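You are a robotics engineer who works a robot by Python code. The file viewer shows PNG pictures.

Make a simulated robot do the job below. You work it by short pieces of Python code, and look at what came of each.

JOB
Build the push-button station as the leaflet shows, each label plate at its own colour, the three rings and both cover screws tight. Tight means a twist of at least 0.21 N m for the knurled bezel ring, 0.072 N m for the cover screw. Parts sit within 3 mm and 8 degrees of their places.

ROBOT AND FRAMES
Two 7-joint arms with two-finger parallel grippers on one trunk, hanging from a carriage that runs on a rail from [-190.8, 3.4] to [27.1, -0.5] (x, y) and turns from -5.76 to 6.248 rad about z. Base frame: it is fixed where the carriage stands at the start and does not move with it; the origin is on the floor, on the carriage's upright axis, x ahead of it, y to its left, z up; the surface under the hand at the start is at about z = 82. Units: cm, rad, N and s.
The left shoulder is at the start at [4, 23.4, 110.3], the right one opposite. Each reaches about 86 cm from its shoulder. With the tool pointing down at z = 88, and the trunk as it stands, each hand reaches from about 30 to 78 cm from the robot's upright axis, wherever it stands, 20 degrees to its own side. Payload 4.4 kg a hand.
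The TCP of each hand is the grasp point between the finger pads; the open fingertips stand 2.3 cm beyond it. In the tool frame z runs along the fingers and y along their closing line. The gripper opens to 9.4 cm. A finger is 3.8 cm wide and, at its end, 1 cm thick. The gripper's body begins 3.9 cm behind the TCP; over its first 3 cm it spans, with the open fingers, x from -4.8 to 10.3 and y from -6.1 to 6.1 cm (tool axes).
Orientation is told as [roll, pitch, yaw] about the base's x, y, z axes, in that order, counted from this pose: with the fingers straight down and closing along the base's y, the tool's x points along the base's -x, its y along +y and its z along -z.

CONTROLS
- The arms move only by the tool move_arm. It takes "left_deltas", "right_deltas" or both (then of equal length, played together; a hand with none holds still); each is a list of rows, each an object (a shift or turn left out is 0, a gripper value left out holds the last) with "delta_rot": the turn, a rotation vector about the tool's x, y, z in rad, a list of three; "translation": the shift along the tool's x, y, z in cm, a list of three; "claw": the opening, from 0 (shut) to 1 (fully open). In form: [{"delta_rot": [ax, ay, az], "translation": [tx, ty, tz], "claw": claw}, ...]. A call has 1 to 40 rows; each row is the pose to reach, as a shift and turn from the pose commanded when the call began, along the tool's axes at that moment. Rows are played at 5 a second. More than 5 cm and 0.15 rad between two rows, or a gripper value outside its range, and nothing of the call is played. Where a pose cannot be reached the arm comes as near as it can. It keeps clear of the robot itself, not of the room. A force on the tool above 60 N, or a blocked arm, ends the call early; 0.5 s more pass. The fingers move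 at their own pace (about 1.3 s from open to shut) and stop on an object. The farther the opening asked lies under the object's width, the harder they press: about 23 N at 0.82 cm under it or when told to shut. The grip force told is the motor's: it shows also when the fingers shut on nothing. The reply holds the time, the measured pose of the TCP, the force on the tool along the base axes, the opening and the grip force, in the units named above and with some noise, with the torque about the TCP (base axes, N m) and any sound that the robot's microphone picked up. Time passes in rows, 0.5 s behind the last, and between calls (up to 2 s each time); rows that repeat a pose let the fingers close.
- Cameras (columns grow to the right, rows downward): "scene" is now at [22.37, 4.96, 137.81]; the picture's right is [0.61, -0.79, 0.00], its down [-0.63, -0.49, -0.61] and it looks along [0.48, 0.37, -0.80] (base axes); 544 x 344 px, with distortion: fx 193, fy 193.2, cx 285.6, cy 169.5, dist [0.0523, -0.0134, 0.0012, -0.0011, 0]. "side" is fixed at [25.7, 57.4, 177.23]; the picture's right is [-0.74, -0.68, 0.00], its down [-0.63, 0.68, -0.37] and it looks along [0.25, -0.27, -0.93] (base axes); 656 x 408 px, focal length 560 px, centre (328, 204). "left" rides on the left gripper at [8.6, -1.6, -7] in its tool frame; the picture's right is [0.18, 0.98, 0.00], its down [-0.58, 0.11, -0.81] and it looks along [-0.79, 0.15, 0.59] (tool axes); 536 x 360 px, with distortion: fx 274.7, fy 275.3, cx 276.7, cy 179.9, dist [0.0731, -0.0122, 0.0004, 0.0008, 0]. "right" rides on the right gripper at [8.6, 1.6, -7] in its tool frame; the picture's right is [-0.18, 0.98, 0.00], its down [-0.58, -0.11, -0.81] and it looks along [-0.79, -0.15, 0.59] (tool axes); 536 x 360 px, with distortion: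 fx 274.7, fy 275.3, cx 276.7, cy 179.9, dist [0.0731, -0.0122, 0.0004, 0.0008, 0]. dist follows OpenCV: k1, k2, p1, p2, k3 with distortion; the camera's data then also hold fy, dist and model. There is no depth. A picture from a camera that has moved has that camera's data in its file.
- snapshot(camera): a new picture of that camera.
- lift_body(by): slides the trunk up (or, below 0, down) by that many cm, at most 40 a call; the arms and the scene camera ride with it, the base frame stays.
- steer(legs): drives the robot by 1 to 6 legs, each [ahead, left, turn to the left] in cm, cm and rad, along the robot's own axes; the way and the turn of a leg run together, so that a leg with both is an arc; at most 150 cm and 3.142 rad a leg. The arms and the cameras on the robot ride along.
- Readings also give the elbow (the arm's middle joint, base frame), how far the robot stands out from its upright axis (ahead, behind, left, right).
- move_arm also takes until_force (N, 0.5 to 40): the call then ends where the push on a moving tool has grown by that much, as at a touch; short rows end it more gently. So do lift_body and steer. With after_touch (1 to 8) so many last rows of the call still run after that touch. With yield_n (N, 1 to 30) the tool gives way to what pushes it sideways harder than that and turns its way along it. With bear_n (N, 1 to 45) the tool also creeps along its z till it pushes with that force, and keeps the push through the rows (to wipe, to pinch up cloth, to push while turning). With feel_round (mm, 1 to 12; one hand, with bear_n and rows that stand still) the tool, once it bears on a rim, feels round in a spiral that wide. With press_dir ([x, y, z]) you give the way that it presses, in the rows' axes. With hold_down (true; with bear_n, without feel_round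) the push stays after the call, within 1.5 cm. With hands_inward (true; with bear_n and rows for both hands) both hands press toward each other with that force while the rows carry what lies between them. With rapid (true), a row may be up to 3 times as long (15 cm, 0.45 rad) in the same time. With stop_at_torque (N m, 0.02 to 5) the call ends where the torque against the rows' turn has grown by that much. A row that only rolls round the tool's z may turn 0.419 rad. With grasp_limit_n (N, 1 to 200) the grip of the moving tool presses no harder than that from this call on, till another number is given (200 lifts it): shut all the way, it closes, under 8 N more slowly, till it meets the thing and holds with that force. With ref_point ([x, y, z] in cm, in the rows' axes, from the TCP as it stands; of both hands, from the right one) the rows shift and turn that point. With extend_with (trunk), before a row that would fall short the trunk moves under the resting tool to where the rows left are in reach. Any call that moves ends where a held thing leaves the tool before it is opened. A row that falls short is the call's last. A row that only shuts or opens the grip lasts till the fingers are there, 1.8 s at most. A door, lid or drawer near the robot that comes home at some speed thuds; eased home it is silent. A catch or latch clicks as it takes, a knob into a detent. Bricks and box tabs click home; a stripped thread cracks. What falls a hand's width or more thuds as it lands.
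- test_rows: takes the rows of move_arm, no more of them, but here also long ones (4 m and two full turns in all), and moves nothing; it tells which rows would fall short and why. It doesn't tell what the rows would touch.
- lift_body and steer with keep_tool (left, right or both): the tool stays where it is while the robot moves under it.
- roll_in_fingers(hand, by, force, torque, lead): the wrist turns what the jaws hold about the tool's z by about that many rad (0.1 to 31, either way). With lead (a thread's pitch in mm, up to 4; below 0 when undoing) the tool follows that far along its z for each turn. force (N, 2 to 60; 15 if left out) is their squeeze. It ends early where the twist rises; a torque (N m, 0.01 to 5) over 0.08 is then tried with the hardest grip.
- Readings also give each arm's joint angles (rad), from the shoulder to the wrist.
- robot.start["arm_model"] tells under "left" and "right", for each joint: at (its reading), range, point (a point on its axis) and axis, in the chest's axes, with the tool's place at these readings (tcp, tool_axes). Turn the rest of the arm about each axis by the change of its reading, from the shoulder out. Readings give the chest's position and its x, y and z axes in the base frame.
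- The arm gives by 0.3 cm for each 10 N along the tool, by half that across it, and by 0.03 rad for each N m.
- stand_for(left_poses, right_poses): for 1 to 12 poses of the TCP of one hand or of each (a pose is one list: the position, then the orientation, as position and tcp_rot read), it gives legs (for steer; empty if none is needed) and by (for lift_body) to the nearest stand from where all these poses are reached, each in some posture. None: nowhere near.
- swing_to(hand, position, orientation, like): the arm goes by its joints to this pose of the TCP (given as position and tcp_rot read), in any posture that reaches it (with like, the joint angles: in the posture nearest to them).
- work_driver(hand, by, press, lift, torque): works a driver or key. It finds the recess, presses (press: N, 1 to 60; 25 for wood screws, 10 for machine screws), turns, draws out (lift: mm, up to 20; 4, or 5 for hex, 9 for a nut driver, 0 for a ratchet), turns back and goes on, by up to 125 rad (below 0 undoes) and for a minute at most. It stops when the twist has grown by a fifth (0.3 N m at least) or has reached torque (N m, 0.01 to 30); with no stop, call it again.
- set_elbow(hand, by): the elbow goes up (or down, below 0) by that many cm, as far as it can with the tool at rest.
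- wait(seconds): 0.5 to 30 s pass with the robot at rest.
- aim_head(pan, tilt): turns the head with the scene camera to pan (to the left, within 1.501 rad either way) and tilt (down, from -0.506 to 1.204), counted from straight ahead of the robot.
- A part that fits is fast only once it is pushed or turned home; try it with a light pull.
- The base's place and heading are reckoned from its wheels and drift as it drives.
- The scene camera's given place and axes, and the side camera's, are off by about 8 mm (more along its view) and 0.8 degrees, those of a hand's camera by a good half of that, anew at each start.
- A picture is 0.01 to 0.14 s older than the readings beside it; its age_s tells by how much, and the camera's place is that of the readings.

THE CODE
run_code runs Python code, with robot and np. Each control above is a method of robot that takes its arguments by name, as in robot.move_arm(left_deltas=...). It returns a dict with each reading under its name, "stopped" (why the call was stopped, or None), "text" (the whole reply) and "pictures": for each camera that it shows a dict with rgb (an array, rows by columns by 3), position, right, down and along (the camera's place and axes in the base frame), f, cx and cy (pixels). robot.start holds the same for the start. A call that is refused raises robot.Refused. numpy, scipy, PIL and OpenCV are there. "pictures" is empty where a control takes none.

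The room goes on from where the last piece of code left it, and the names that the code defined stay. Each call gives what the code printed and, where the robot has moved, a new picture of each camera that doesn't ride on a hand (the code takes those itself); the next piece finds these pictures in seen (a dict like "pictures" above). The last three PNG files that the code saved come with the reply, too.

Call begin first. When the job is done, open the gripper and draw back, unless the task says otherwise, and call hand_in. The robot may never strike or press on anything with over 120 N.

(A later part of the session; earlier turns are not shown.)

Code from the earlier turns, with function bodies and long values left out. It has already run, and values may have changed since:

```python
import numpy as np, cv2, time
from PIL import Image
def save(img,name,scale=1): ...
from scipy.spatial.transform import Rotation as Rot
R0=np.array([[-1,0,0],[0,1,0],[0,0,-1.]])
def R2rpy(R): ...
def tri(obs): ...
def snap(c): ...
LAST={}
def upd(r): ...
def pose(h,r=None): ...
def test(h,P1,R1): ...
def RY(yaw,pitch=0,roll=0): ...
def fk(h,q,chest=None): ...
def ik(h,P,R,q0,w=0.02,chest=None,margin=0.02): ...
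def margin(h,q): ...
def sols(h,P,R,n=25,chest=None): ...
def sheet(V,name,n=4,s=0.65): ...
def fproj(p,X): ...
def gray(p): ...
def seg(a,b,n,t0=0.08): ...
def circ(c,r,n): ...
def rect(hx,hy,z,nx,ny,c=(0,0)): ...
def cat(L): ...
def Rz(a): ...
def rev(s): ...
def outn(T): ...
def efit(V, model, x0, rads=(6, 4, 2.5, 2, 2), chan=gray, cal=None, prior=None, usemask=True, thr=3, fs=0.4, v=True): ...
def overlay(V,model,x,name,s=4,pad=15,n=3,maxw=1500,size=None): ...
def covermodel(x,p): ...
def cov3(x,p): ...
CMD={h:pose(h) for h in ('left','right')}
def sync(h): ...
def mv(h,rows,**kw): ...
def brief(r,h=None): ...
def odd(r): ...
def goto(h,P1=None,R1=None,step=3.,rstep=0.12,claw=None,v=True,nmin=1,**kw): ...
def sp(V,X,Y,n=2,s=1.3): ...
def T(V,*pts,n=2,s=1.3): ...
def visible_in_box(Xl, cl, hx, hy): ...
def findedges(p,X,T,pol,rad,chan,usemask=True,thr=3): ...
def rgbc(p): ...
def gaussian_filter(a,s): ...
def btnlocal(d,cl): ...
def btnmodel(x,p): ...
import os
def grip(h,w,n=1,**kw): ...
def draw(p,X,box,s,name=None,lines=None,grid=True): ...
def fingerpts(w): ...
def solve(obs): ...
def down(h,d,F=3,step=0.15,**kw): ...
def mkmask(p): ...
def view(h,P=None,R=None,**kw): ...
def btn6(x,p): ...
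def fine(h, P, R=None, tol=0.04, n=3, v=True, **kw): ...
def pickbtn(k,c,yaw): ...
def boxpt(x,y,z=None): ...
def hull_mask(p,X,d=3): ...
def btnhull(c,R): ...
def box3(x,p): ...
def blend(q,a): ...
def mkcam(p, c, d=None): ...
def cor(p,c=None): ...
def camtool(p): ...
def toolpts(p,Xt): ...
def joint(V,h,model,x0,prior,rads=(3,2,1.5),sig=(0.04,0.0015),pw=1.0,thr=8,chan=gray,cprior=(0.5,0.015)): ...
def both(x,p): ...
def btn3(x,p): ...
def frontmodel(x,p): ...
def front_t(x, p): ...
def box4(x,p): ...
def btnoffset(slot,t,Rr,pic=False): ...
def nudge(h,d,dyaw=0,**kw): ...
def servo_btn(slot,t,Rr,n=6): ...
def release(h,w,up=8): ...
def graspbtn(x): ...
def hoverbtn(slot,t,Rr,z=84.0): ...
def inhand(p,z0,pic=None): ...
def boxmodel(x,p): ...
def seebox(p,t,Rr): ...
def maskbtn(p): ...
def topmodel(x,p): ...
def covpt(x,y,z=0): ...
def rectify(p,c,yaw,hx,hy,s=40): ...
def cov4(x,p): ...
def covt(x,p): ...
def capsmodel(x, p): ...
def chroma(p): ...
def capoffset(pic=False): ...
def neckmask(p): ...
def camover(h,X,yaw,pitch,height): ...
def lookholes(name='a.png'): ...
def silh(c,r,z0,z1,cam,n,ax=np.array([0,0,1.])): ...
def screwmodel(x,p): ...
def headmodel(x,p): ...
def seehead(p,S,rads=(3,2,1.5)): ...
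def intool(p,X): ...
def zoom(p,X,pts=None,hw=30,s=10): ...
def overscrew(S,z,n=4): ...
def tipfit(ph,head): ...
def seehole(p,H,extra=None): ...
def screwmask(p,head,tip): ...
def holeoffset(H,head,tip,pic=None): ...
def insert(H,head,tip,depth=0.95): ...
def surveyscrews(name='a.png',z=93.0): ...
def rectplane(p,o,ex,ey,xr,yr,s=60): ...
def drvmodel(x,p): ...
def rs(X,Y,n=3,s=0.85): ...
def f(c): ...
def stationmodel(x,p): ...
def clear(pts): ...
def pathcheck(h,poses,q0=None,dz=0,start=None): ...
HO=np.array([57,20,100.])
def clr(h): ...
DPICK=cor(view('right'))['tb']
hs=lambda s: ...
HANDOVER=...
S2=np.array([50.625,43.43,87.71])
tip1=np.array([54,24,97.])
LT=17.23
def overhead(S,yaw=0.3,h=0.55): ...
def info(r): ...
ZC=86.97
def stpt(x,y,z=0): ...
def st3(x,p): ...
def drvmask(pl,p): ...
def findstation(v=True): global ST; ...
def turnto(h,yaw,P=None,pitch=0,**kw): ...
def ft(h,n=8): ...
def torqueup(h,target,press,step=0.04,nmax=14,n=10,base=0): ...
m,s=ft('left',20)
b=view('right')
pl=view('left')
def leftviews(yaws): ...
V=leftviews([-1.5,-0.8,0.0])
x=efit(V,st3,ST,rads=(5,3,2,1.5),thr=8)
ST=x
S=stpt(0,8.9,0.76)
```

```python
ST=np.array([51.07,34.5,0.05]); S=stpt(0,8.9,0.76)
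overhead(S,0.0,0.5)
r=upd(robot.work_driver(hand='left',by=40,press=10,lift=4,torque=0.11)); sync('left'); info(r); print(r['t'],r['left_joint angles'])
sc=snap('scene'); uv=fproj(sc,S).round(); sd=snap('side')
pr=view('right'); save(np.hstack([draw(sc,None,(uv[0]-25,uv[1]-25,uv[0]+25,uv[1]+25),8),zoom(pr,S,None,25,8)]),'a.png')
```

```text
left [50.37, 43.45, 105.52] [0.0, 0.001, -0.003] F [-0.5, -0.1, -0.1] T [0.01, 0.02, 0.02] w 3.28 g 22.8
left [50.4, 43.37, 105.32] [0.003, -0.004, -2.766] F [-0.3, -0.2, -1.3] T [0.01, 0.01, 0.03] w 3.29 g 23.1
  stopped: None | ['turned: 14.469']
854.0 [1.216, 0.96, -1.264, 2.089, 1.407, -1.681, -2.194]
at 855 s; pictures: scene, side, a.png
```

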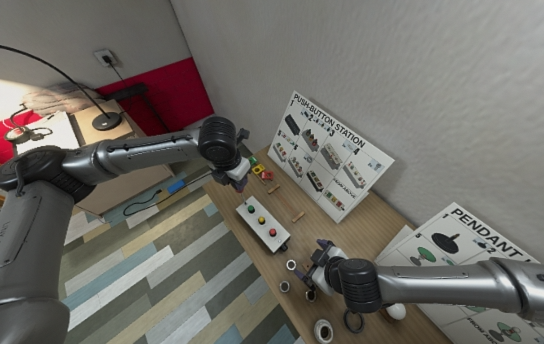

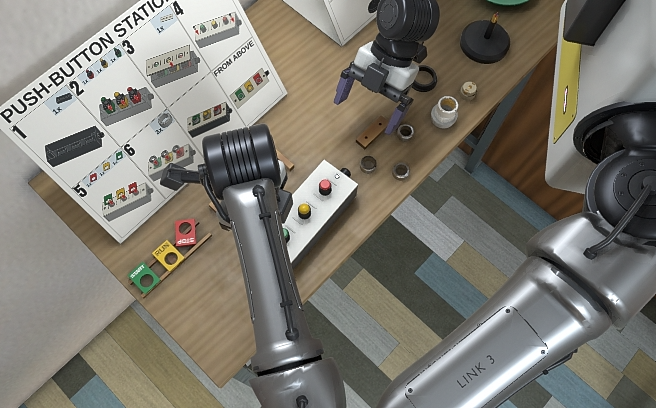

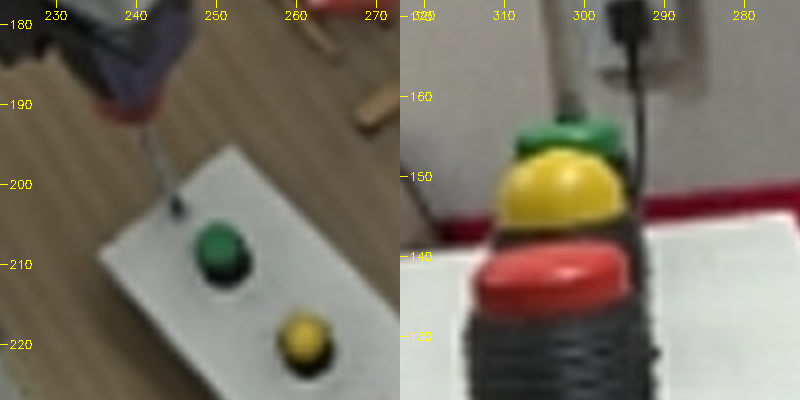

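```python
def overhead(S,yaw=0.3,h=0.55):
    R=RY(yaw); P=S+[0,0,LT+h]
    goto('left',P,R,step=0.8,until_force=4,v=False)
    for i in range(4):
        e=P-cor(view('left'))['tb'][0]
        if np.abs(e[:2]).max()<0.08 and abs(e[2])<0.15: break
        nudge('left',e*0.6,step=0.3)
    brief(LAST,'left')
nudge('left',[0,0,0.4],step=0.3)
V=leftviews([-1.9,-0.9,-0.6])
x=efit(V,st3,ST,rads=(5,3,2,1.5),thr=8); print(x,x-ST)
if np.abs(x-ST).max()<0.6:
    ST=x; S=stpt(0,8.9,0.58); overhead(S,-0.6,0.5)
    r=upd(robot.work_driver(hand='left',by=40,press=10,lift=4,torque=0.11)); sync('left'); info(r); print(r['t'],r['left_joint angles'])
```

```text
n [36, 76, 88] med [0.23, 0.55, 0.47]
[50.921 34.418  0.07 ] [-0.149 -0.082  0.02 ]
left [50.21, 43.36, 105.19] [-0.001, 0.0, -0.603] F [-0.5, -0.1, 0.4] T [-0.02, 0.05, 0.01] w 3.29 g 23.2
left [50.05, 43.23, 104.88] [0.002, -0.005, -2.824] F [1.3, -0.3, -0.8] T [0.01, -0.04, -0.02] w 3.29 g 23.2
  stopped: None | ['turned: 15.865']
915.3 [1.201, 0.958, -1.244, 2.096, 1.403, -1.693, -2.248]
at 915 s; pictures: scene, side
```

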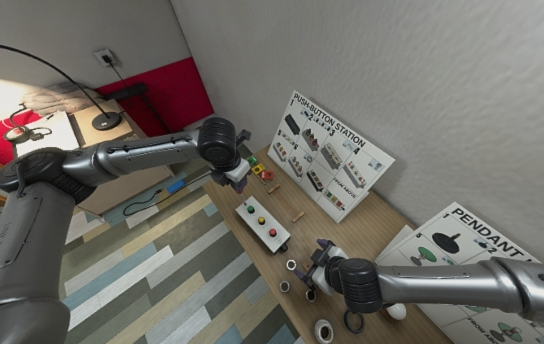

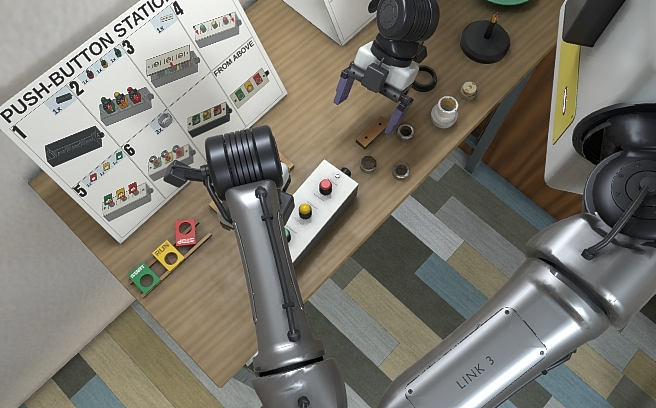

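```python
nudge('left',[0,0,0.5],step=0.3)
V=leftviews([-1.9,-0.9,-0.6])
x=efit(V,st3,ST,rads=(5,3,2,1.5),thr=8); print(x,x-ST)
if np.abs(x-ST).max()<0.6: ST=x
S=stpt(0,8.9,0.4)
pl=view('left',S+[-2.5,2.5,LT+1.0],RY(-0.6,-0.0))
pl2=view('left',S+[-1,5,LT+1.0],RY(-1.1,0.0))
save(np.hstack([zoom(q,S,[S,stpt(0,8.9,0)],16,12) for q in (pl,pl2)]),'a.png')
```

```text
n [36, 74, 90] med [0.25, 0.4, 0.19]
[50.777 34.322  0.073] [-0.144 -0.095  0.003]
at 926 s; pictures: scene, side, a.png
```

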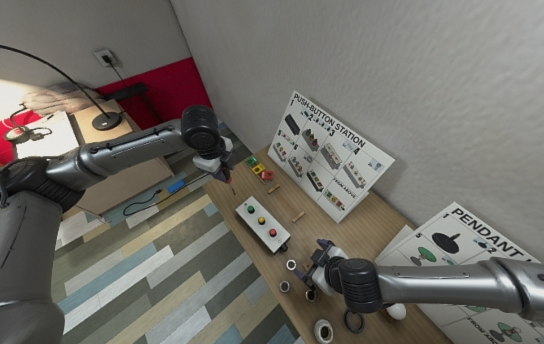

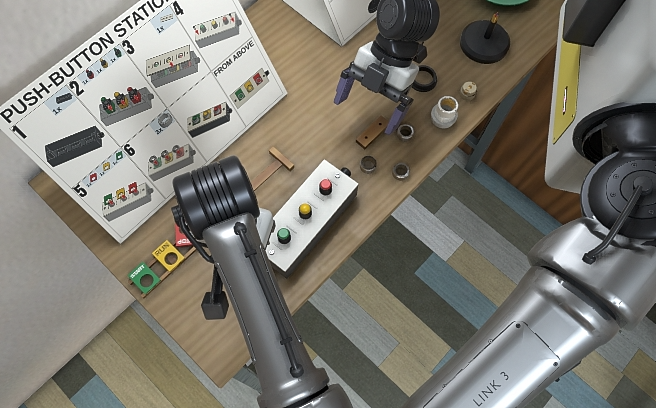

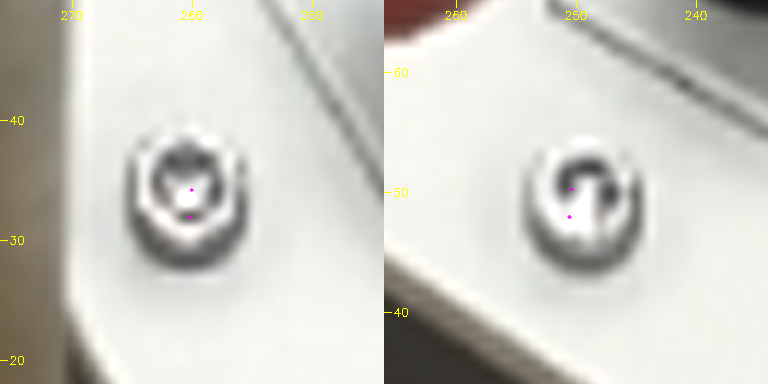

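```python
goto('left',S+[0,0,LT+1.0],RY(0.3),step=1,v=False); overhead(S+[0.03,0.02,0],0.3,0.5)
r=upd(robot.work_driver(hand='left',by=20,press=10,lift=4,torque=0.11)); sync('left'); info(r); print(r['t'],r['left_joint angles'])
```

```text
left [50.16, 43.31, 105.22] [-0.001, -0.002, 0.299] F [0.3, -1.3, -0.9] T [-0.01, -0.01, 0.0] w 3.29 g 23.1
left [49.96, 43.28, 104.37] [0.007, 0.0, -2.164] F [0.4, 1.1, -0.2] T [0.12, -0.06, 0.04] w 3.29 g 22.9
  stopped: the twist has grown | ['turned: 0.07', 'stopped: the twist has grown']
953.2 [1.148, 0.956, -1.196, 2.101, 1.375, -1.705, -1.597]
at 953 s; pictures: scene, side
```

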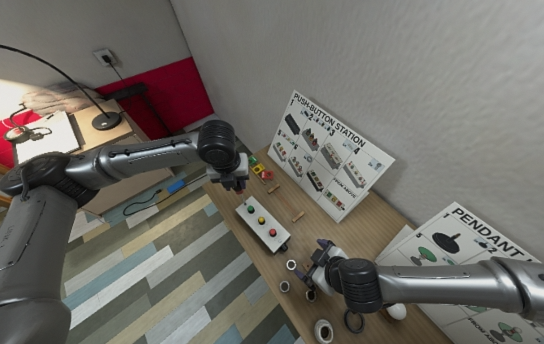

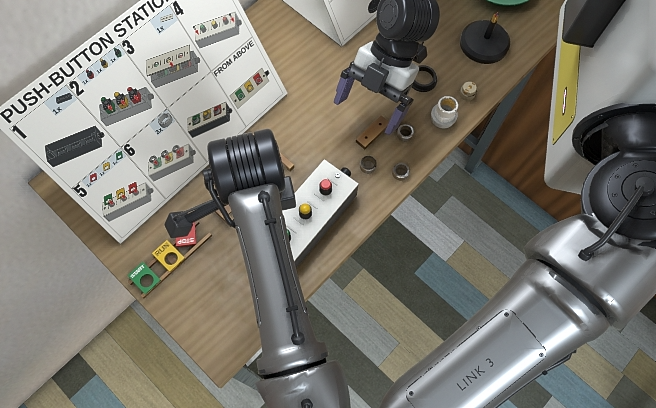

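```python
a=view('right')
r=mv('left',[{'translation':[0,0,0]}]*10,bear_n=10,hold_down=True); brief(r,'left')
torqueup('left',0.112,10,step=0.05,nmax=10,n=14)
m,s=ft('left',20); print(m)
b=view('right'); save(np.hstack([zoom(q,stpt(0,0,1),None,55,4) for q in (a,b)]),'a.png')
```

```text
left [49.99, 43.32, 104.37] [0.007, -0.001, -2.166] F [-0.1, -0.4, 9.1] T [-0.07, 0.1, 0.03] w 3.29 g 23.1
0.05 Tz 0.089 F [-0.5  0.   8.7] z 104.33 yaw -2.21 
0.1 Tz 0.104 F [-0.4  0.   8.8] z 104.33 yaw -2.265 
0.15 Tz 0.103 F [-0.1 -0.   8.9] z 104.33 yaw -2.315 
0.2 Tz 0.109 F [-0.1 -0.2  9.2] z 104.33 yaw -2.365 
0.25 Tz 0.108 F [ 0.1 -0.2  9.2] z 104.33 yaw -2.412 
0.3 Tz 0.123 F [-0.3  0.   9.2] z 104.5 yaw -2.465 
[-0.355 -0.205  9.28  -0.022  0.05   0.11 ]
at 1014 s; pictures: scene, side, a.png
```

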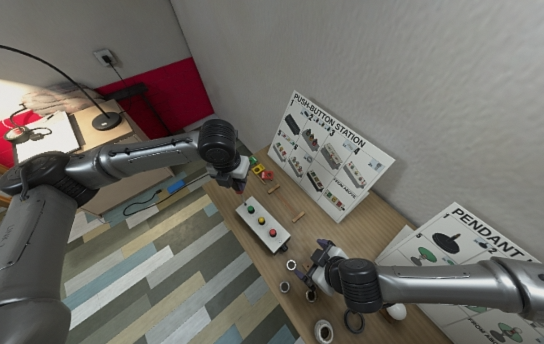

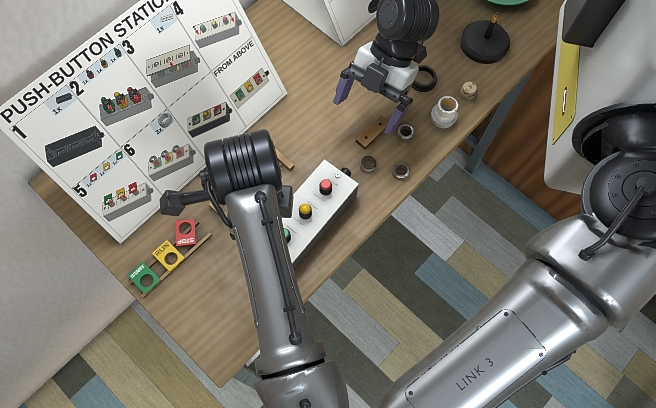

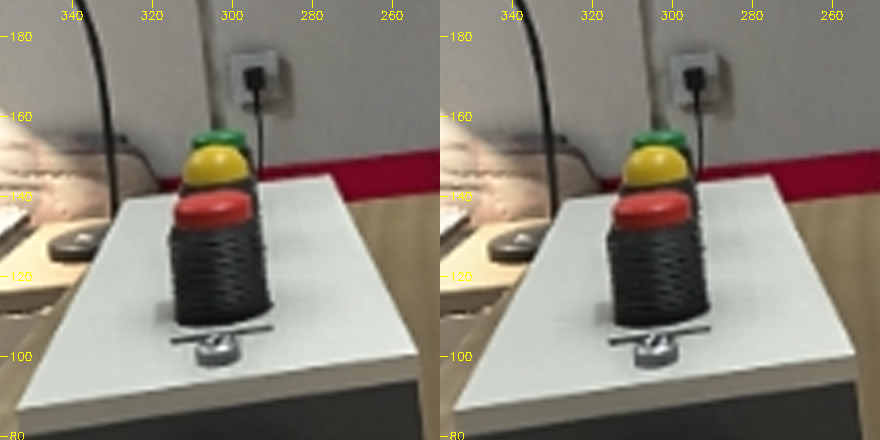

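```python
mv('left',[{'delta_rot':[0,0,-0.03]}]); sync('left'); nudge('left',[0,0,0.9],step=0.25); nudge('left',[0,0,6],step=1.5)
PRh,RRh=HANDOVER['right']; PLh,RLh=HANDOVER['left']
goto('right',[56,14,99],RY(1.72,-0.65),step=1.5,v=False,claw=4/9.4); goto('right',PRh-7*RRh[:,2],RRh,step=1.5,v=False); clr('right')
turnto('left',-1.03,tip1+[0,0,17.2],step=2)
for s in (2/3,1/3,0):
    Rk=RY(-1.43+0.4*s,-0.843*(1-s)); goto('left',tip1-17.2*Rk[:,2],Rk,step=1.5,rstep=0.08,v=False)
goto('left',PLh,RLh,step=1.2,until_force=4); clr('left')
r=goto('right',PRh-2.5*RRh[:,2],RRh,step=1,until_force=3)
pl=view('left'); p=view('right')
draw(p,toolpts(pl,[[0,0,z] for z in range(0,18)]),(160,0,380,250),3,'a.png');
```

```text
right q [1.641, 0.667, -1.967, 2.389, -2.372, 0.709, -2.258] elbow [76.6, -21.45, 126.75] clear [12. 11. 15. 19.]
left [55.96, 27.83, 104.82] [-0.008, -0.84, -1.435] F [0.9, -0.2, -0.4] T [0.06, 0.04, 0.0] w 3.28 g 23.0
left q [1.065, 0.78, -1.173, 1.998, 1.902, -1.183, -0.915] elbow [26.4, 55.48, 111.07] clear [24. 34. 70. 16.]
right [57.18, 18.3, 101.91] [0.0, -0.749, 1.701] F [0.3, 0.0, -0.4] T [0.01, 0.0, 0.0] w 4.07 g 0.0
at 1034 s; pictures: scene, side, a.png
```

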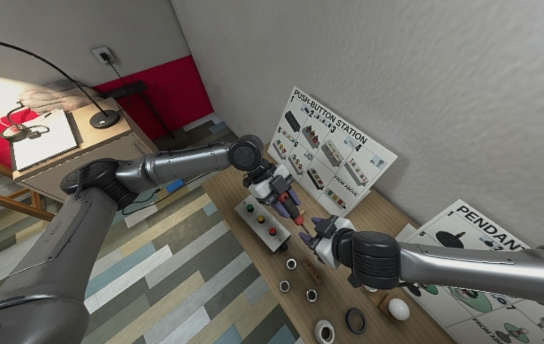

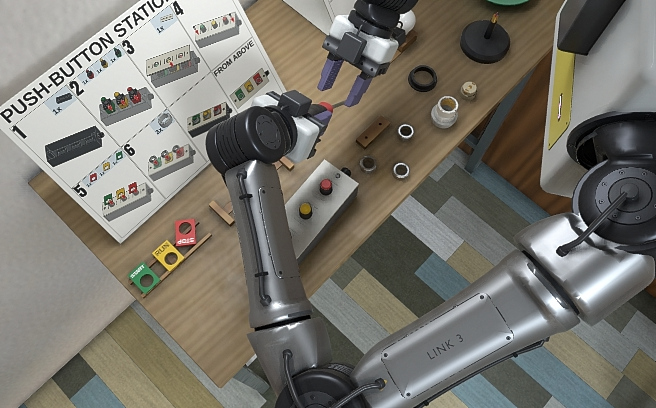

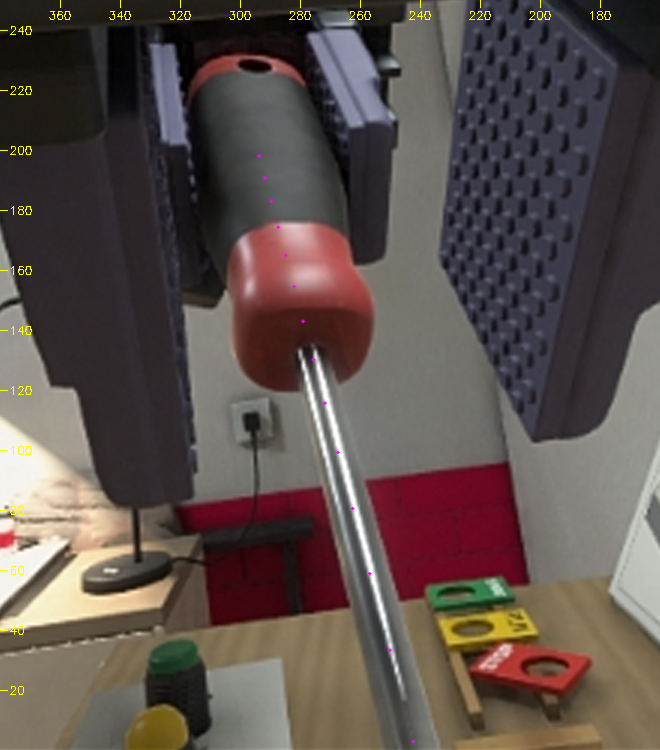

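```python
fine('left',PLh,RLh,n=1,v=False)
r=goto('right',PRh+0.1*RRh[:,2],RRh,step=0.6,until_force=3,v=False); fine('right',PRh+0.1*RRh[:,2],RRh,n=1,v=False)
r=grip('right',0); brief(r)
if 0.4<r['right_gripper_width']<0.7:
    grip('left',5.6); goto('left',CMD['left'][0]-10*RLh[:,2],step=1.5,v=False); goto('left',[50,48,112],RY(-0.6,-0.2),v=False,claw=1)
    PD,RD=DPICK
    goto('right',(HO+PD+[-3,2,14])/2,RY(1.70,-0.4),step=1.2,rstep=0.06,v=False)
    goto('right',PD+[-3,2,14],RD,step=1.2,rstep=0.06,v=False); clr('right')
    r=upd(robot.set_elbow(hand='right',by=2)); sync('right')
    goto('right',PD+[0,0,9],RD,step=1.2,v=False); clr('right')
    r=goto('right',PD+[0,0,1.0],RD,step=0.8,until_force=3); clr('right')
    if not r['stopped']: r=goto('right',PD+[0,0,-0.3],RD,step=0.1,until_force=2)
```

```text
left [55.95, 28.29, 104.78] [-0.008, -0.852, -1.434] F [-2.2, -0.7, 0.2] T [0.0, -0.05, -0.02] w 3.28 g 23.2
right [56.95, 19.99, 99.89] [0.006, -0.748, 1.702] F [1.2, 0.9, -0.8] T [-0.01, 0.15, -0.19] w 0.55 g 23.3
right q [1.85, 0.4, -2.185, 2.101, -1.625, 0.942, -2.683] elbow [75.17, -11.94, 132.41] clear [16. 12. 21. 17.]
right q [1.765, 0.449, -2.265, 2.037, -1.733, 0.876, -2.73] elbow [75.87, -13.87, 129.39] clear [11. 11. 21. 12.]
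right [65.97, 11.92, 85.82] [-0.001, -0.079, 1.694] F [-0.6, 1.2, -0.6] T [-0.01, -0.01, 0.0] w 0.55 g 23.0
right q [1.593, 0.403, -2.307, 1.909, -1.881, 0.812, -2.693] elbow [76.13, -12.26, 123.23] clear [ 8. 11. 21.  3.]
right [65.93, 11.7, 84.8] [-0.002, -0.081, 1.695] F [0.1, -0.5, -0.6] T [0.05, 0.01, 0.01] w 0.51 g 22.6
  stopped: stopped in row 12 (right hand): the force on the tool changed by as much as was asked; the commanded pose now lies on the row's line, as far along as the tool got | []
at 1055 s; pictures: scene, side
```

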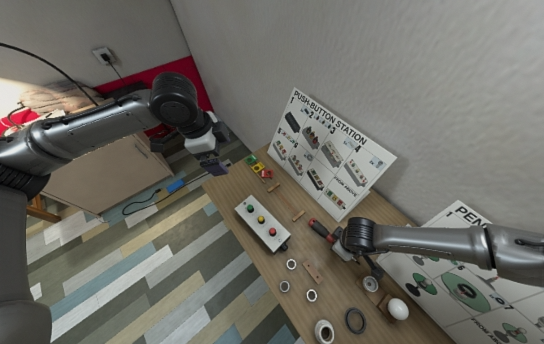

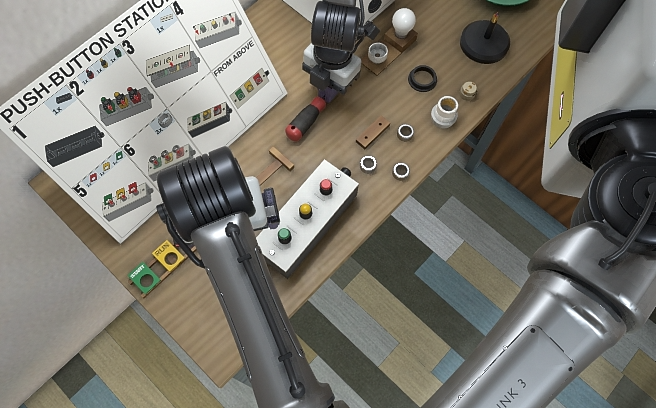

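```python
grip('right',2.2); nudge('right',[0,0,2],step=0.6); nudge('right',[0,0,12],step=2)
goto('right',[60,8,112],RY(1.4),step=2,claw=1,v=False); clr('right')
goto('left',[54,50,102],RY(-0.3,0.1),v=False)
r=upd(robot.set_elbow(hand='left',by=10)); sync('left'); clr('left')
r=upd(robot.lift_body(by=-6)); sync('left'); sync('right'); print(r['chest position'],r['left_position'],r['right_position']); clr('right')
VP=[]
for P,a in [([62,55,93],(0,0.15,0)),([63,57,92],(-1.2,0.1,0)),([64,50,91],(-1.6,0.0,0)),([63,52,93],(1.2,0.1,0))]:
    VP.append(view('left',P,RY(*a))); clr('left')
sheet(VP,'a.png',2,1.3)
```

```text
right q [2.143, 0.536, -2.056, 2.314, -1.299, 1.134, -2.424] elbow [72.95, -18.67, 141.29] clear [25. 15. 18. 30.]
left q [1.41, 0.902, -1.529, 1.796, 1.461, -1.614, 0.08] elbow [24.61, 58.08, 120.26] clear [24. 33. 71. 20.]
[24.19, -0.51, 118.15] [53.96, 49.84, 95.83] [59.85, 8.18, 106.26]
right q [2.155, 0.536, -2.059, 2.313, -1.288, 1.131, -2.433] elbow [72.35, -19.24, 135.41] clear [21. 15. 17. 24.]
left q [1.381, 0.684, -1.517, 1.314, 1.463, -1.618, 0.119] elbow [31.96, 55.44, 112.69] clear [12. 24. 70. 10.]
left q [1.403, 0.702, -1.581, 1.316, 1.388, -1.471, -1.086] elbow [31.38, 55.39, 113.14] clear [12. 25. 70. 10.]
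left q [1.377, 0.674, -1.578, 1.442, 1.436, -1.424, -1.339] elbow [32.3, 55.08, 112.27] clear [12. 24. 70.  8.]
left q [1.351, 0.702, -1.463, 1.389, 1.506, -1.524, 1.36] elbow [31.26, 55.67, 111.59] clear [13. 25. 70. 11.]
at 1077 s; pictures: scene, side, a.png
```

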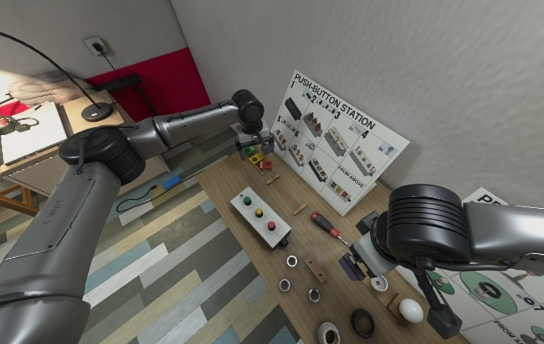

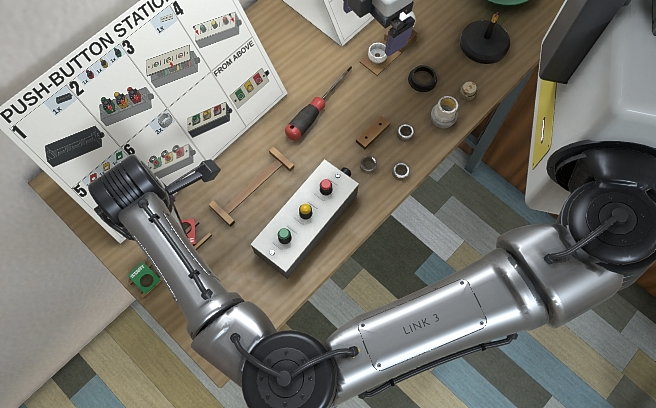

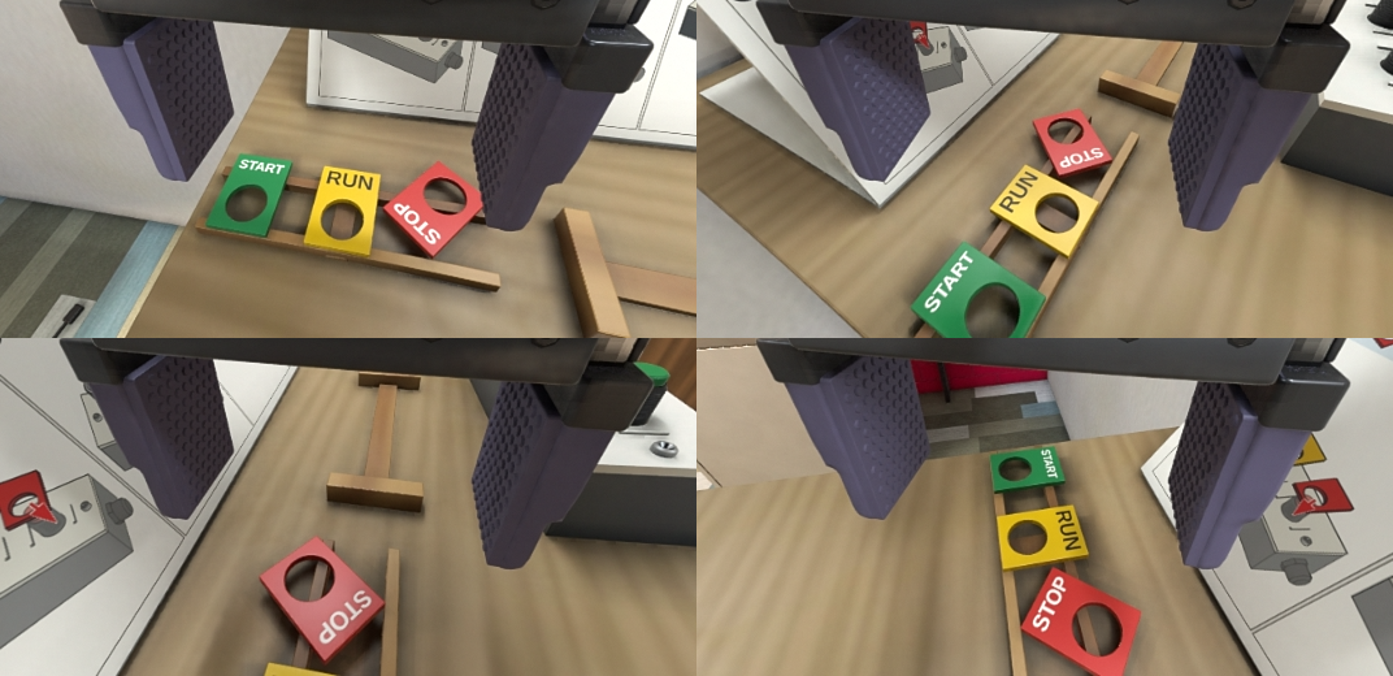

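```python
print('G hole',T(VP,(245,202),(992,314),(1015,468)),'corner',T(VP,(293,158),(963,243),(1064,483)))
print('Y hole',T(VP,(342,218),(1058,211),(1027,536)),'corners',T(VP,(381,169),(1027,166),(1088,558)),T(VP,(319,166),(990,208),(1076,505)),T(VP,(373,256),(1099,202),(1003,570)),T(VP,(304,246),(1065,256),(997,509)))
print('R hole',T(VP,(446,195),(1065,129),(310,575),(1098,626)),'corners',T(VP,(438,161),(1032,116),(260,577),(1141,608)),T(VP,(384,210),(1057,174),(328,662),(1054,568)),T(VP,(430,256),(1112,163),(385,603),(1021,630)),T(VP,(1080,109),(318,536)))
```

```text
G hole (array([63.226, 60.559, 83.054]), 1.2) corner (array([66.351, 58.73 , 82.964]), 2.7)
Y hole (array([63.084, 55.045, 83.188]), 1.1) corners (array([66.211, 53.253, 83.086]), 4.2) (array([66.317, 56.788, 83.031]), 3.4) (array([61.5  , 53.32 , 83.031]), 0.9) (array([61.543, 56.906, 83.304]), 4.3)
R hole (array([65.43 , 49.702, 83.191]), 1.4) corners (array([67.648, 50.068, 83.326]), 2.7) (array([64.116, 52.95 , 83.002]), 2.7) (array([61.972, 50.422, 82.891]), 1.7) (array([65.445, 47.48 , 83.134]), 0.3)
at 1077 s; pictures: none, as the robot has not moved
```

```python
def platelocal(d,cl):
    a,b,hw,rh=d[:4]   # a: to the text end, b: to the short end
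    Xo,To=rect((a+b)/2,hw,0,14,10,((a-b)/2,0)); Xh,Th=rev(circ([0,0,0],rh,24))
    X,Tt=cat([(Xo,To),(Xh,Th)]); f=((cl-X)*outn(Tt)).sum(1)
    Xb=X.copy(); Xb[f>0,2]=-d[4]
    return Xb,Tt,np.abs(f)>0.3
def platemodel(x,p):
    R=Rot.from_euler('xyz',[x[4],x[5],x[3]]).as_matrix(); c=np.array(x[:3]); X,Tt,vis=platelocal(x[6:11],R.T@(p['position']-c))
    return X@R.T+c,Tt@R.T,0,vis
def hue(p):
    a=p['rgb'].astype(float)+8; return 300*a/a.sum(2,keepdims=True)
PLT={}
for k,x0 in dict(g=[63.23,60.56,83.05,0,0,0],y=[63.1,55.05,83.1,-0.01,0,0],r=[65.43,49.7,83.2,2.43,0,0.05]).items():
    PLT[k]=efit(VP,platemodel,x0+[3.1,1.55,1.7,1.15,0.3],rads=(4,3,2,2),chan=hue,thr=4,prior=[1,1,1,1,1,1,.2,.2,.2,.1,.05]); print(k,PLT[k])
for k in 'gyr': overlay(VP,platemodel,PLT[k],k+'.png',n=4,pad=8,maxw=1300)
save(np.vstack([np.array(Image.open(k+'.png')) for k in 'gyr']),'a.png')
for k in 'gry': os.remove(k+'.png')
```

```text
n [72, 50, 0, 71] med [0.15, 0.31, None, 0.4]
g [63.227 60.49  83.128 -0.025 -0.018  0.002  3.087  1.584  1.705  1.107  0.283]
n [58, 72, 9, 60] med [0.23, 0.55, 0.45, 0.29]
y [63.063 55.088 83.152 -0.005  0.013  0.03   3.306  1.577  1.779  1.031  0.198]
n [66, 71, 68, 66] med [0.2, 0.37, 0.35, 0.16]
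r [65.437 49.717 83.094  2.452  0.003 -0.044  3.119  1.641  1.734  1.059  0.136]
at 1077 s; pictures: a.png
```

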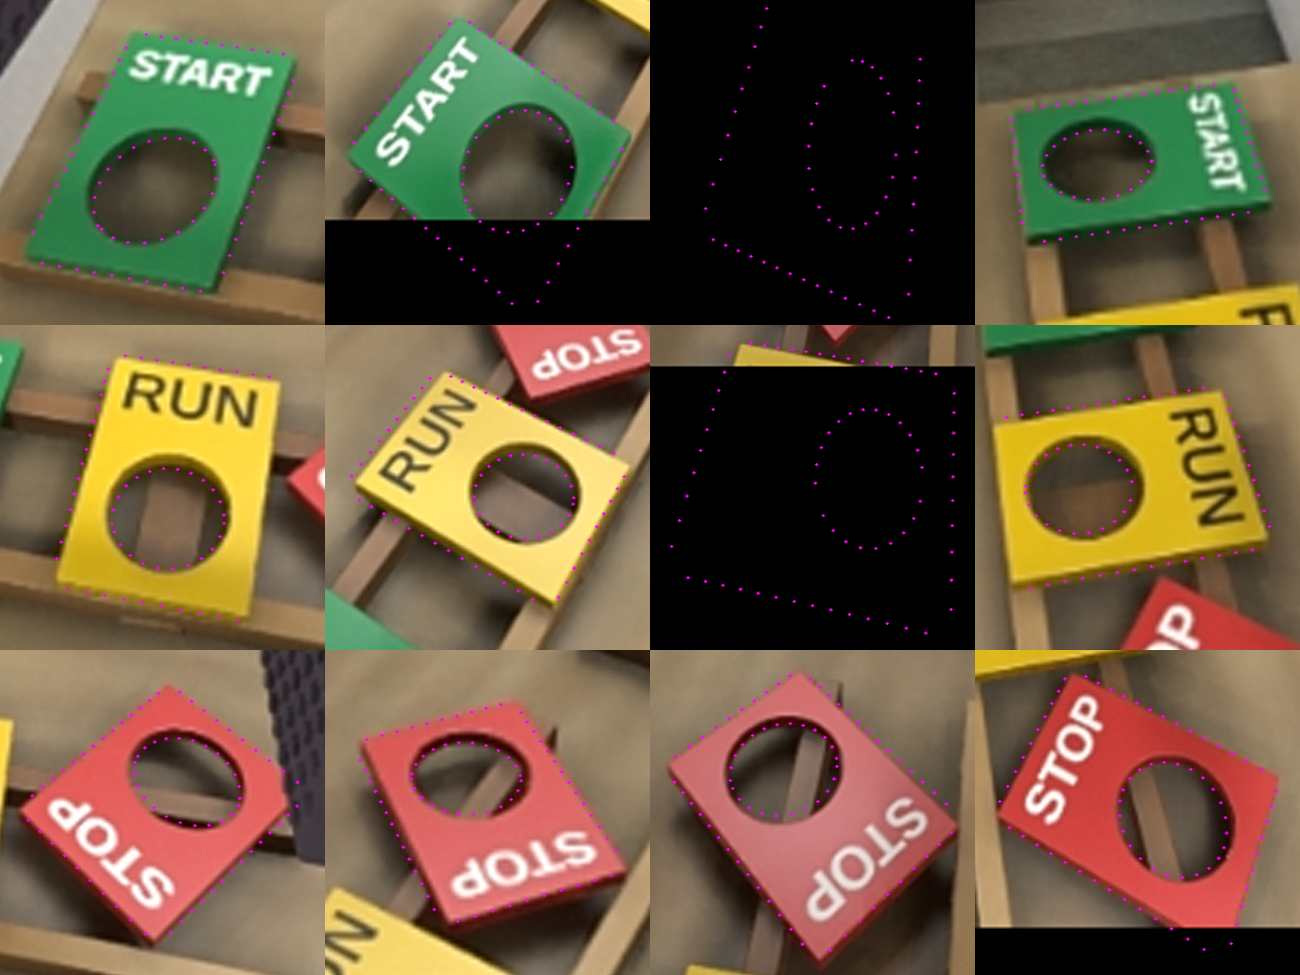

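```python
def findst(poses=None):
    global ST
    V=[view('left',stpt(*P),RY(*a)) for P,a in (poses or [((0,5,10),(-1.3,0.2,0)),((-1,0,10),(0.1,0.25,0)),((0,-4,10),(1.3,0.2,0))])]
    x=efit(V,st3,ST,rads=(5,3,2,1.5),thr=8); print('station',x,x-ST)
    if np.abs(x-ST).max()<0.8: ST=x
    return V
goto('left',[58,48,98],RY(0),v=False)
Vst=findst()
PD_=[3.1,1.58,1.7,1.13,0.28]
def plate4(x,p): return platemodel(np.r_[x[0],x[1],x[3],x[2],0,0,PD_],p)
def straddle(k):
    x=PLT[k]; R=RY(x[3]-np.pi/2); c=x[:3]+Rz(x[3])@[0.76,0,0]
    goto('left',[c[0],c[1],95],R,claw=5.9/9.4,v=False)
    p=view('left',[c[0],c[1],87],R,step=1.5); q=dict(p)
    y=efit([q],plate4,[x[0],x[1],x[3],x[2]],rads=(4,3,2,2),chan=hue,thr=4,prior=[.3,.3,.1,.03]); print('plate',y,'was',x[[0,1,3,2]])
    R=RY(y[2]-np.pi/2); c=np.r_[y[:2],0]+Rz(y[2])@[0.76,0,0]
    goto('left',[c[0],c[1],85.8],R,step=0.5,v=False,until_force=3)
    r=goto('left',[c[0],c[1],84.8],R,step=0.06,until_force=1.8)
    p=view('left'); y=efit([p],plate4,y,rads=(4,3,2,2),chan=hue,thr=4,prior=[.3,.3,.1,.05]); print('in tool',intool(p,[y[0],y[1],y[3]]))
    draw(p,plate4(y,cor(p))[0],(150,50,420,240),4,'a.png'); return r
r=straddle('g')
```

```text
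n [122, 95, 124] med [0.28, 0.44, 0.26]
station [50.708 34.312  0.079] [-0.069 -0.011  0.005]
n [71] med [0.17]
plate [63.253 60.587 -0.024 83.199] was [63.227 60.49  -0.025 83.128]
left [64.15, 60.54, 84.65] [-0.002, -0.002, -1.591] F [0.0, 0.0, 0.2] T [-0.01, -0.04, 0.03] w 5.89 g 0.1
n [71] med [0.2]
in tool [ 0.003 -0.859  1.486]
at 1102 s; pictures: scene, side, a.png
```

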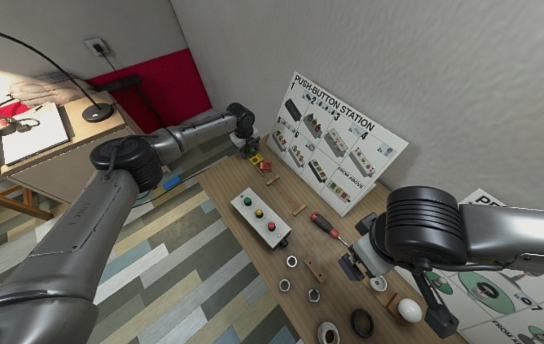

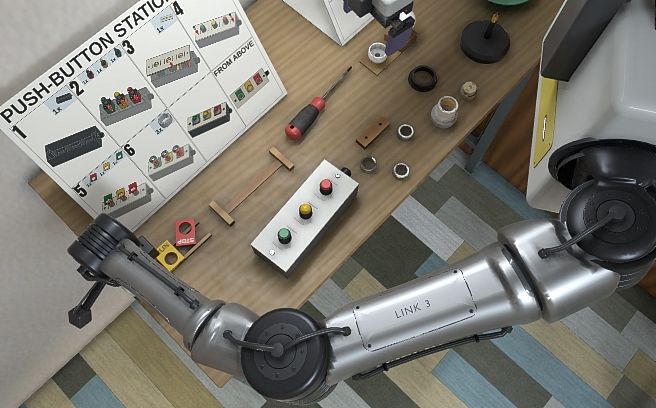

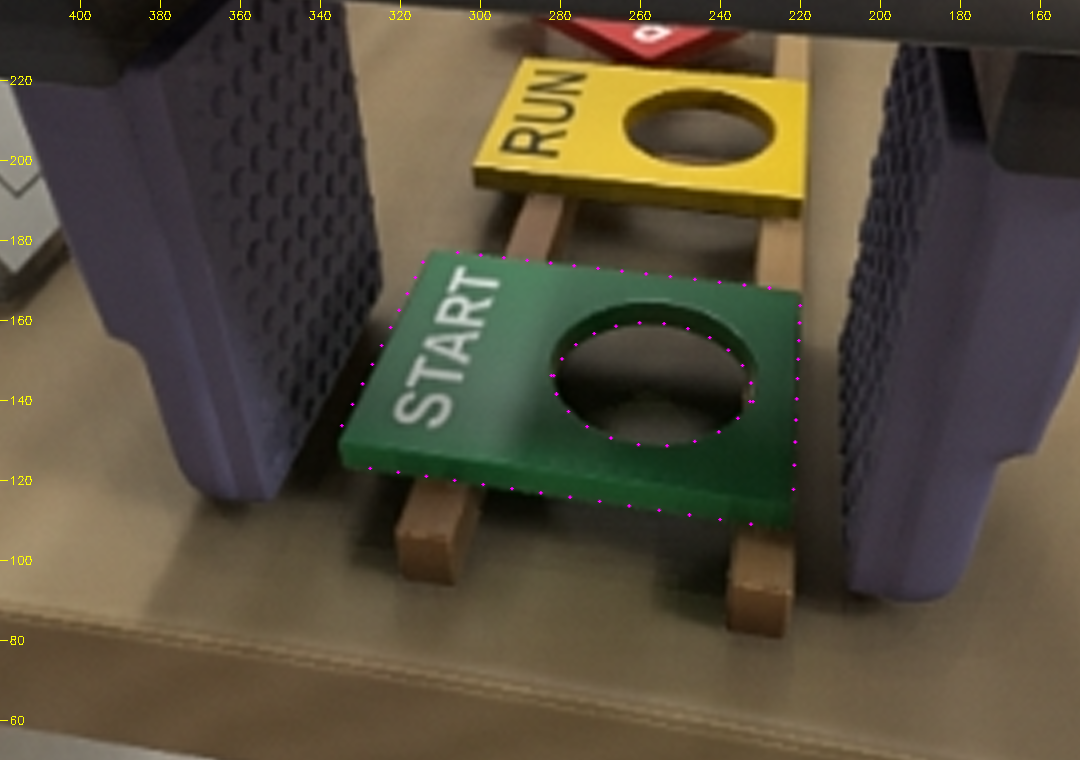

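```python
def platet(x,p):
    R=R0@Rot.from_euler('xyz',[x[4],x[5],x[3]]).as_matrix()@Rz(np.pi/2); c=np.array(x[:3])
    X,Tt,vis=platelocal(PD_,R.T@(p['position']-c)); return X@R.T+c,Tt@R.T,0,vis
def seeplate(p,x0,prior=[.5,.5,.3,.1,.05,.05]):
    q=camtool(p); return efit([q],platet,x0,rads=(5,3,2,2),chan=hue,thr=4,prior=prior,v=False)
def grabplate(z0,zt=1.93):
    x=np.array([0,-0.8,z0,0,0,0.])
    for i in range(4):
        p=view('left'); x=seeplate(p,x); R=CMD['left'][1]; d=np.array([0,x[1]+0.80,x[2]-zt]); print('plate in tool',x)
        if abs(d[1])<0.08 and abs(d[2])<0.06: break
        d=np.clip(d,-.6,.6)*(1 if i==0 else 0.6); nudge('left',R@d,step=0.3); x[:3]-=d
    r=grip('left',0); brief(r,'left')
    nudge('left',[0,0,0.8],step=0.25); nudge('left',[0,0,3],step=1); p=view('left'); x=seeplate(p,x); print('held',x); brief(LAST,'left')
    draw(p,toolpts(p,platet(x,camtool(p))[0]),(170,70,400,220),4,'a.png'); return x
xp=grabplate(1.49)
```

```text
plate in tool [-0.007 -0.85   1.491 -0.014 -0.01  -0.002]
plate in tool [-0.071 -0.765  1.932 -0.017 -0.014 -0.002]
left [63.88, 60.57, 85.03] [-0.004, -0.001, -1.598] F [-0.1, 0.1, -0.3] T [-0.01, -0.02, -0.04] w 4.57 g 23.2
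held [ 0.003 -0.801  1.927 -0.007 -0.004  0.01 ]
left [63.99, 60.66, 88.95] [-0.004, -0.001, -1.597] F [-0.4, -0.1, -0.4] T [-0.01, 0.0, 0.02] w 4.57 g 22.7
at 1107 s; pictures: scene, side, a.png
```

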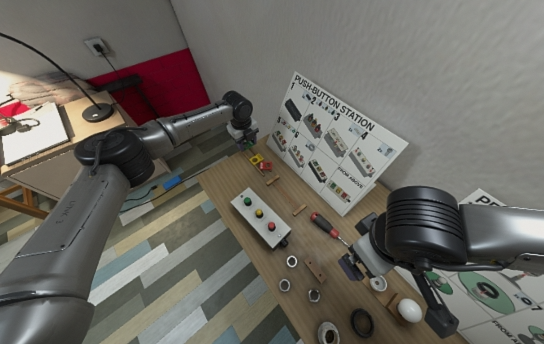

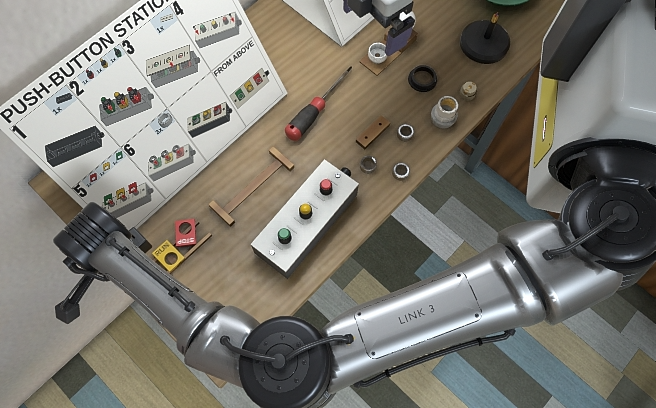

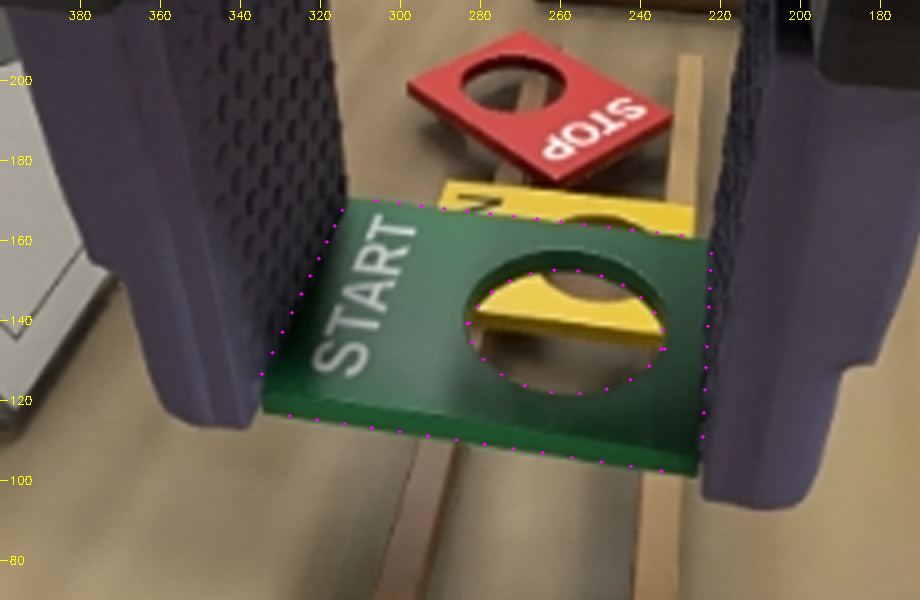

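```python
def neckmodel(x,p):
    # station seen close: x,y,yaw,z ; cover outline and neck silhouettes / base arcs
    X,Tt,pol,vis=stationmodel([x[0],x[1],x[2],x[3],1.1],p)
    R=Rz(x[2]); c=np.array([x[0],x[1],x[3]]); cl=R.T@(p['position']-c)
    Xo,To=rect(3.81,10.0,-0.4,14,30); vo=((cl-Xo)*outn(To)).sum(1)>1
    return np.vstack([X,Xo@R.T+c]),np.vstack([Tt,To@R.T]),np.r_[pol,np.ones(len(Xo))],np.r_[vis,vo&False]
def platehull(p,xp): return hull_mask(p,toolpts(p,np.array([[a*1.75,b,z] for a in(-1,1) for b in(-2.4,2.4) for z in (xp[2],xp[2]+0.3)])+[xp[0],0,0]),2)
def neckoffset(k,xp,pic=None):
    p=view('left'); q=dict(p); q['mask']=p['mask']|platehull(p,xp)
    x=efit([q],neckmodel,[*ST,ZC],rads=(4,3,2,1.5),thr=6,prior=[.3,.3,.01,.04],v=False); e,n,ok=efit.obs[0]
    want=Rz(x[2])@[0,k*5.6,0]+[x[0],x[1],x[3]]; have=toolpts(p,xp[:3]); d=want-have
    print('n',ok.sum(),'station',x,'move',d[:2],'plate top over cover',round(-d[2],2))
    if pic:
        X,_,_,vis=neckmodel(x,cor(p)); draw(p,X[vis],(140,0,420,240),3.3,pic)
    return d
def hoverplate(k,xp,h=3.5):
    R=RY(ST[2]-np.pi/2-xp[3]); P=stpt(0,k*5.6,h)-R@xp[:3]
    nudge('left',[0,0,max(0,96-CMD['left'][0][2])],step=2)
    turnto('left',R2rpy(R)[2],[P[0],P[1],96],step=2.5); goto('left',P,R,step=0.8,until_force=2.5)
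hoverplate(1,xp); d=neckoffset(1,xp,'a.png')
```

```text
left [51.18, 39.99, 92.31] [-0.003, 0.002, -1.488] F [0.3, 0.2, 0.0] T [0.04, 0.0, -0.01] w 4.57 g 22.7
n 69 station [50.676 34.364  0.077 87.03 ] move [-0.124  0.062] plate top over cover 3.41
at 1113 s; pictures: scene, side, a.png
```

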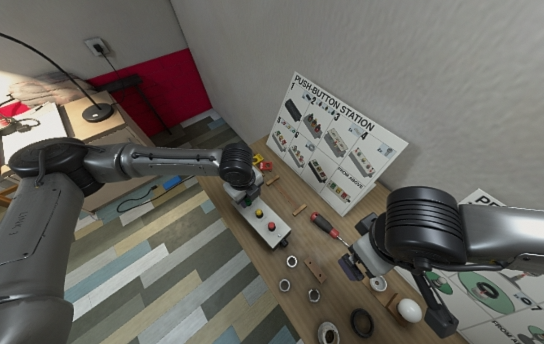

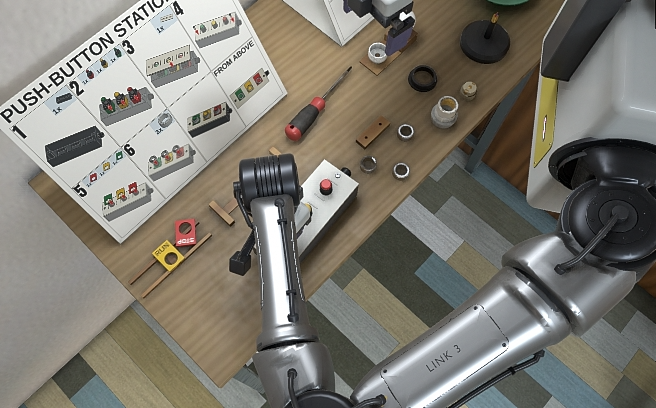

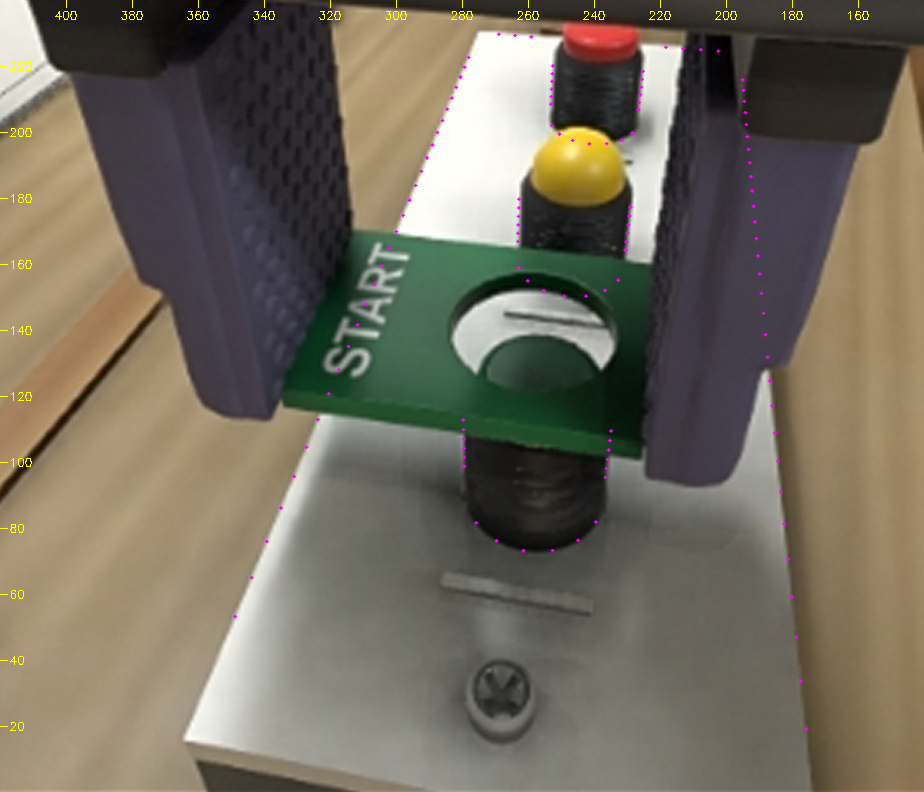

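```python
def slideon(k,xp):
    for i in range(5):
        d=neckoffset(k,xp)
        if np.abs(d[:2]).max()>0.3: print('too far'); return False
        if np.abs(d[:2]).max()<0.055 and -d[2]<2.95: break
        g=0.9 if i==0 else 0.6
        nudge('left',[d[0]*g,d[1]*g,(d[2]+2.8)*g],step=0.3,until_force=2.5)
    for tr in range(4):
        r=goto('left',CMD['left'][0]+[0,0,d[2]+0.25],step=0.09,until_force=2.5)
        d=neckoffset(k,xp,'a.png')
        if -d[2]<0.62: return True
        if np.abs(d[:2]).max()>0.25: return False
        nudge('left',[d[0]*.8,d[1]*.8,0.06],step=0.3)
    return False
print(slideon(1,xp))
```

```text
n 69 station [50.68  34.362  0.077 87.022] move [-0.125  0.055] plate top over cover 3.42
n 64 station [50.71  34.351  0.077 86.962] move [-0.027 -0.035] plate top over cover 2.83
left [50.99, 40.11, 89.48] [-0.001, 0.002, -1.488] F [-0.2, 0.1, 0.4] T [-0.01, 0.0, 0.03] w 4.57 g 22.5
  stopped: stopped in row 28 (left hand): the force on the tool changed by as much as was asked; the commanded pose now lies on the row's line, as far along as the tool got | []
n 32 station [50.674 34.376  0.077 86.972] move [-0.013 -0.071] plate top over cover 0.47
True
at 1122 s; pictures: scene, side, a.png
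```

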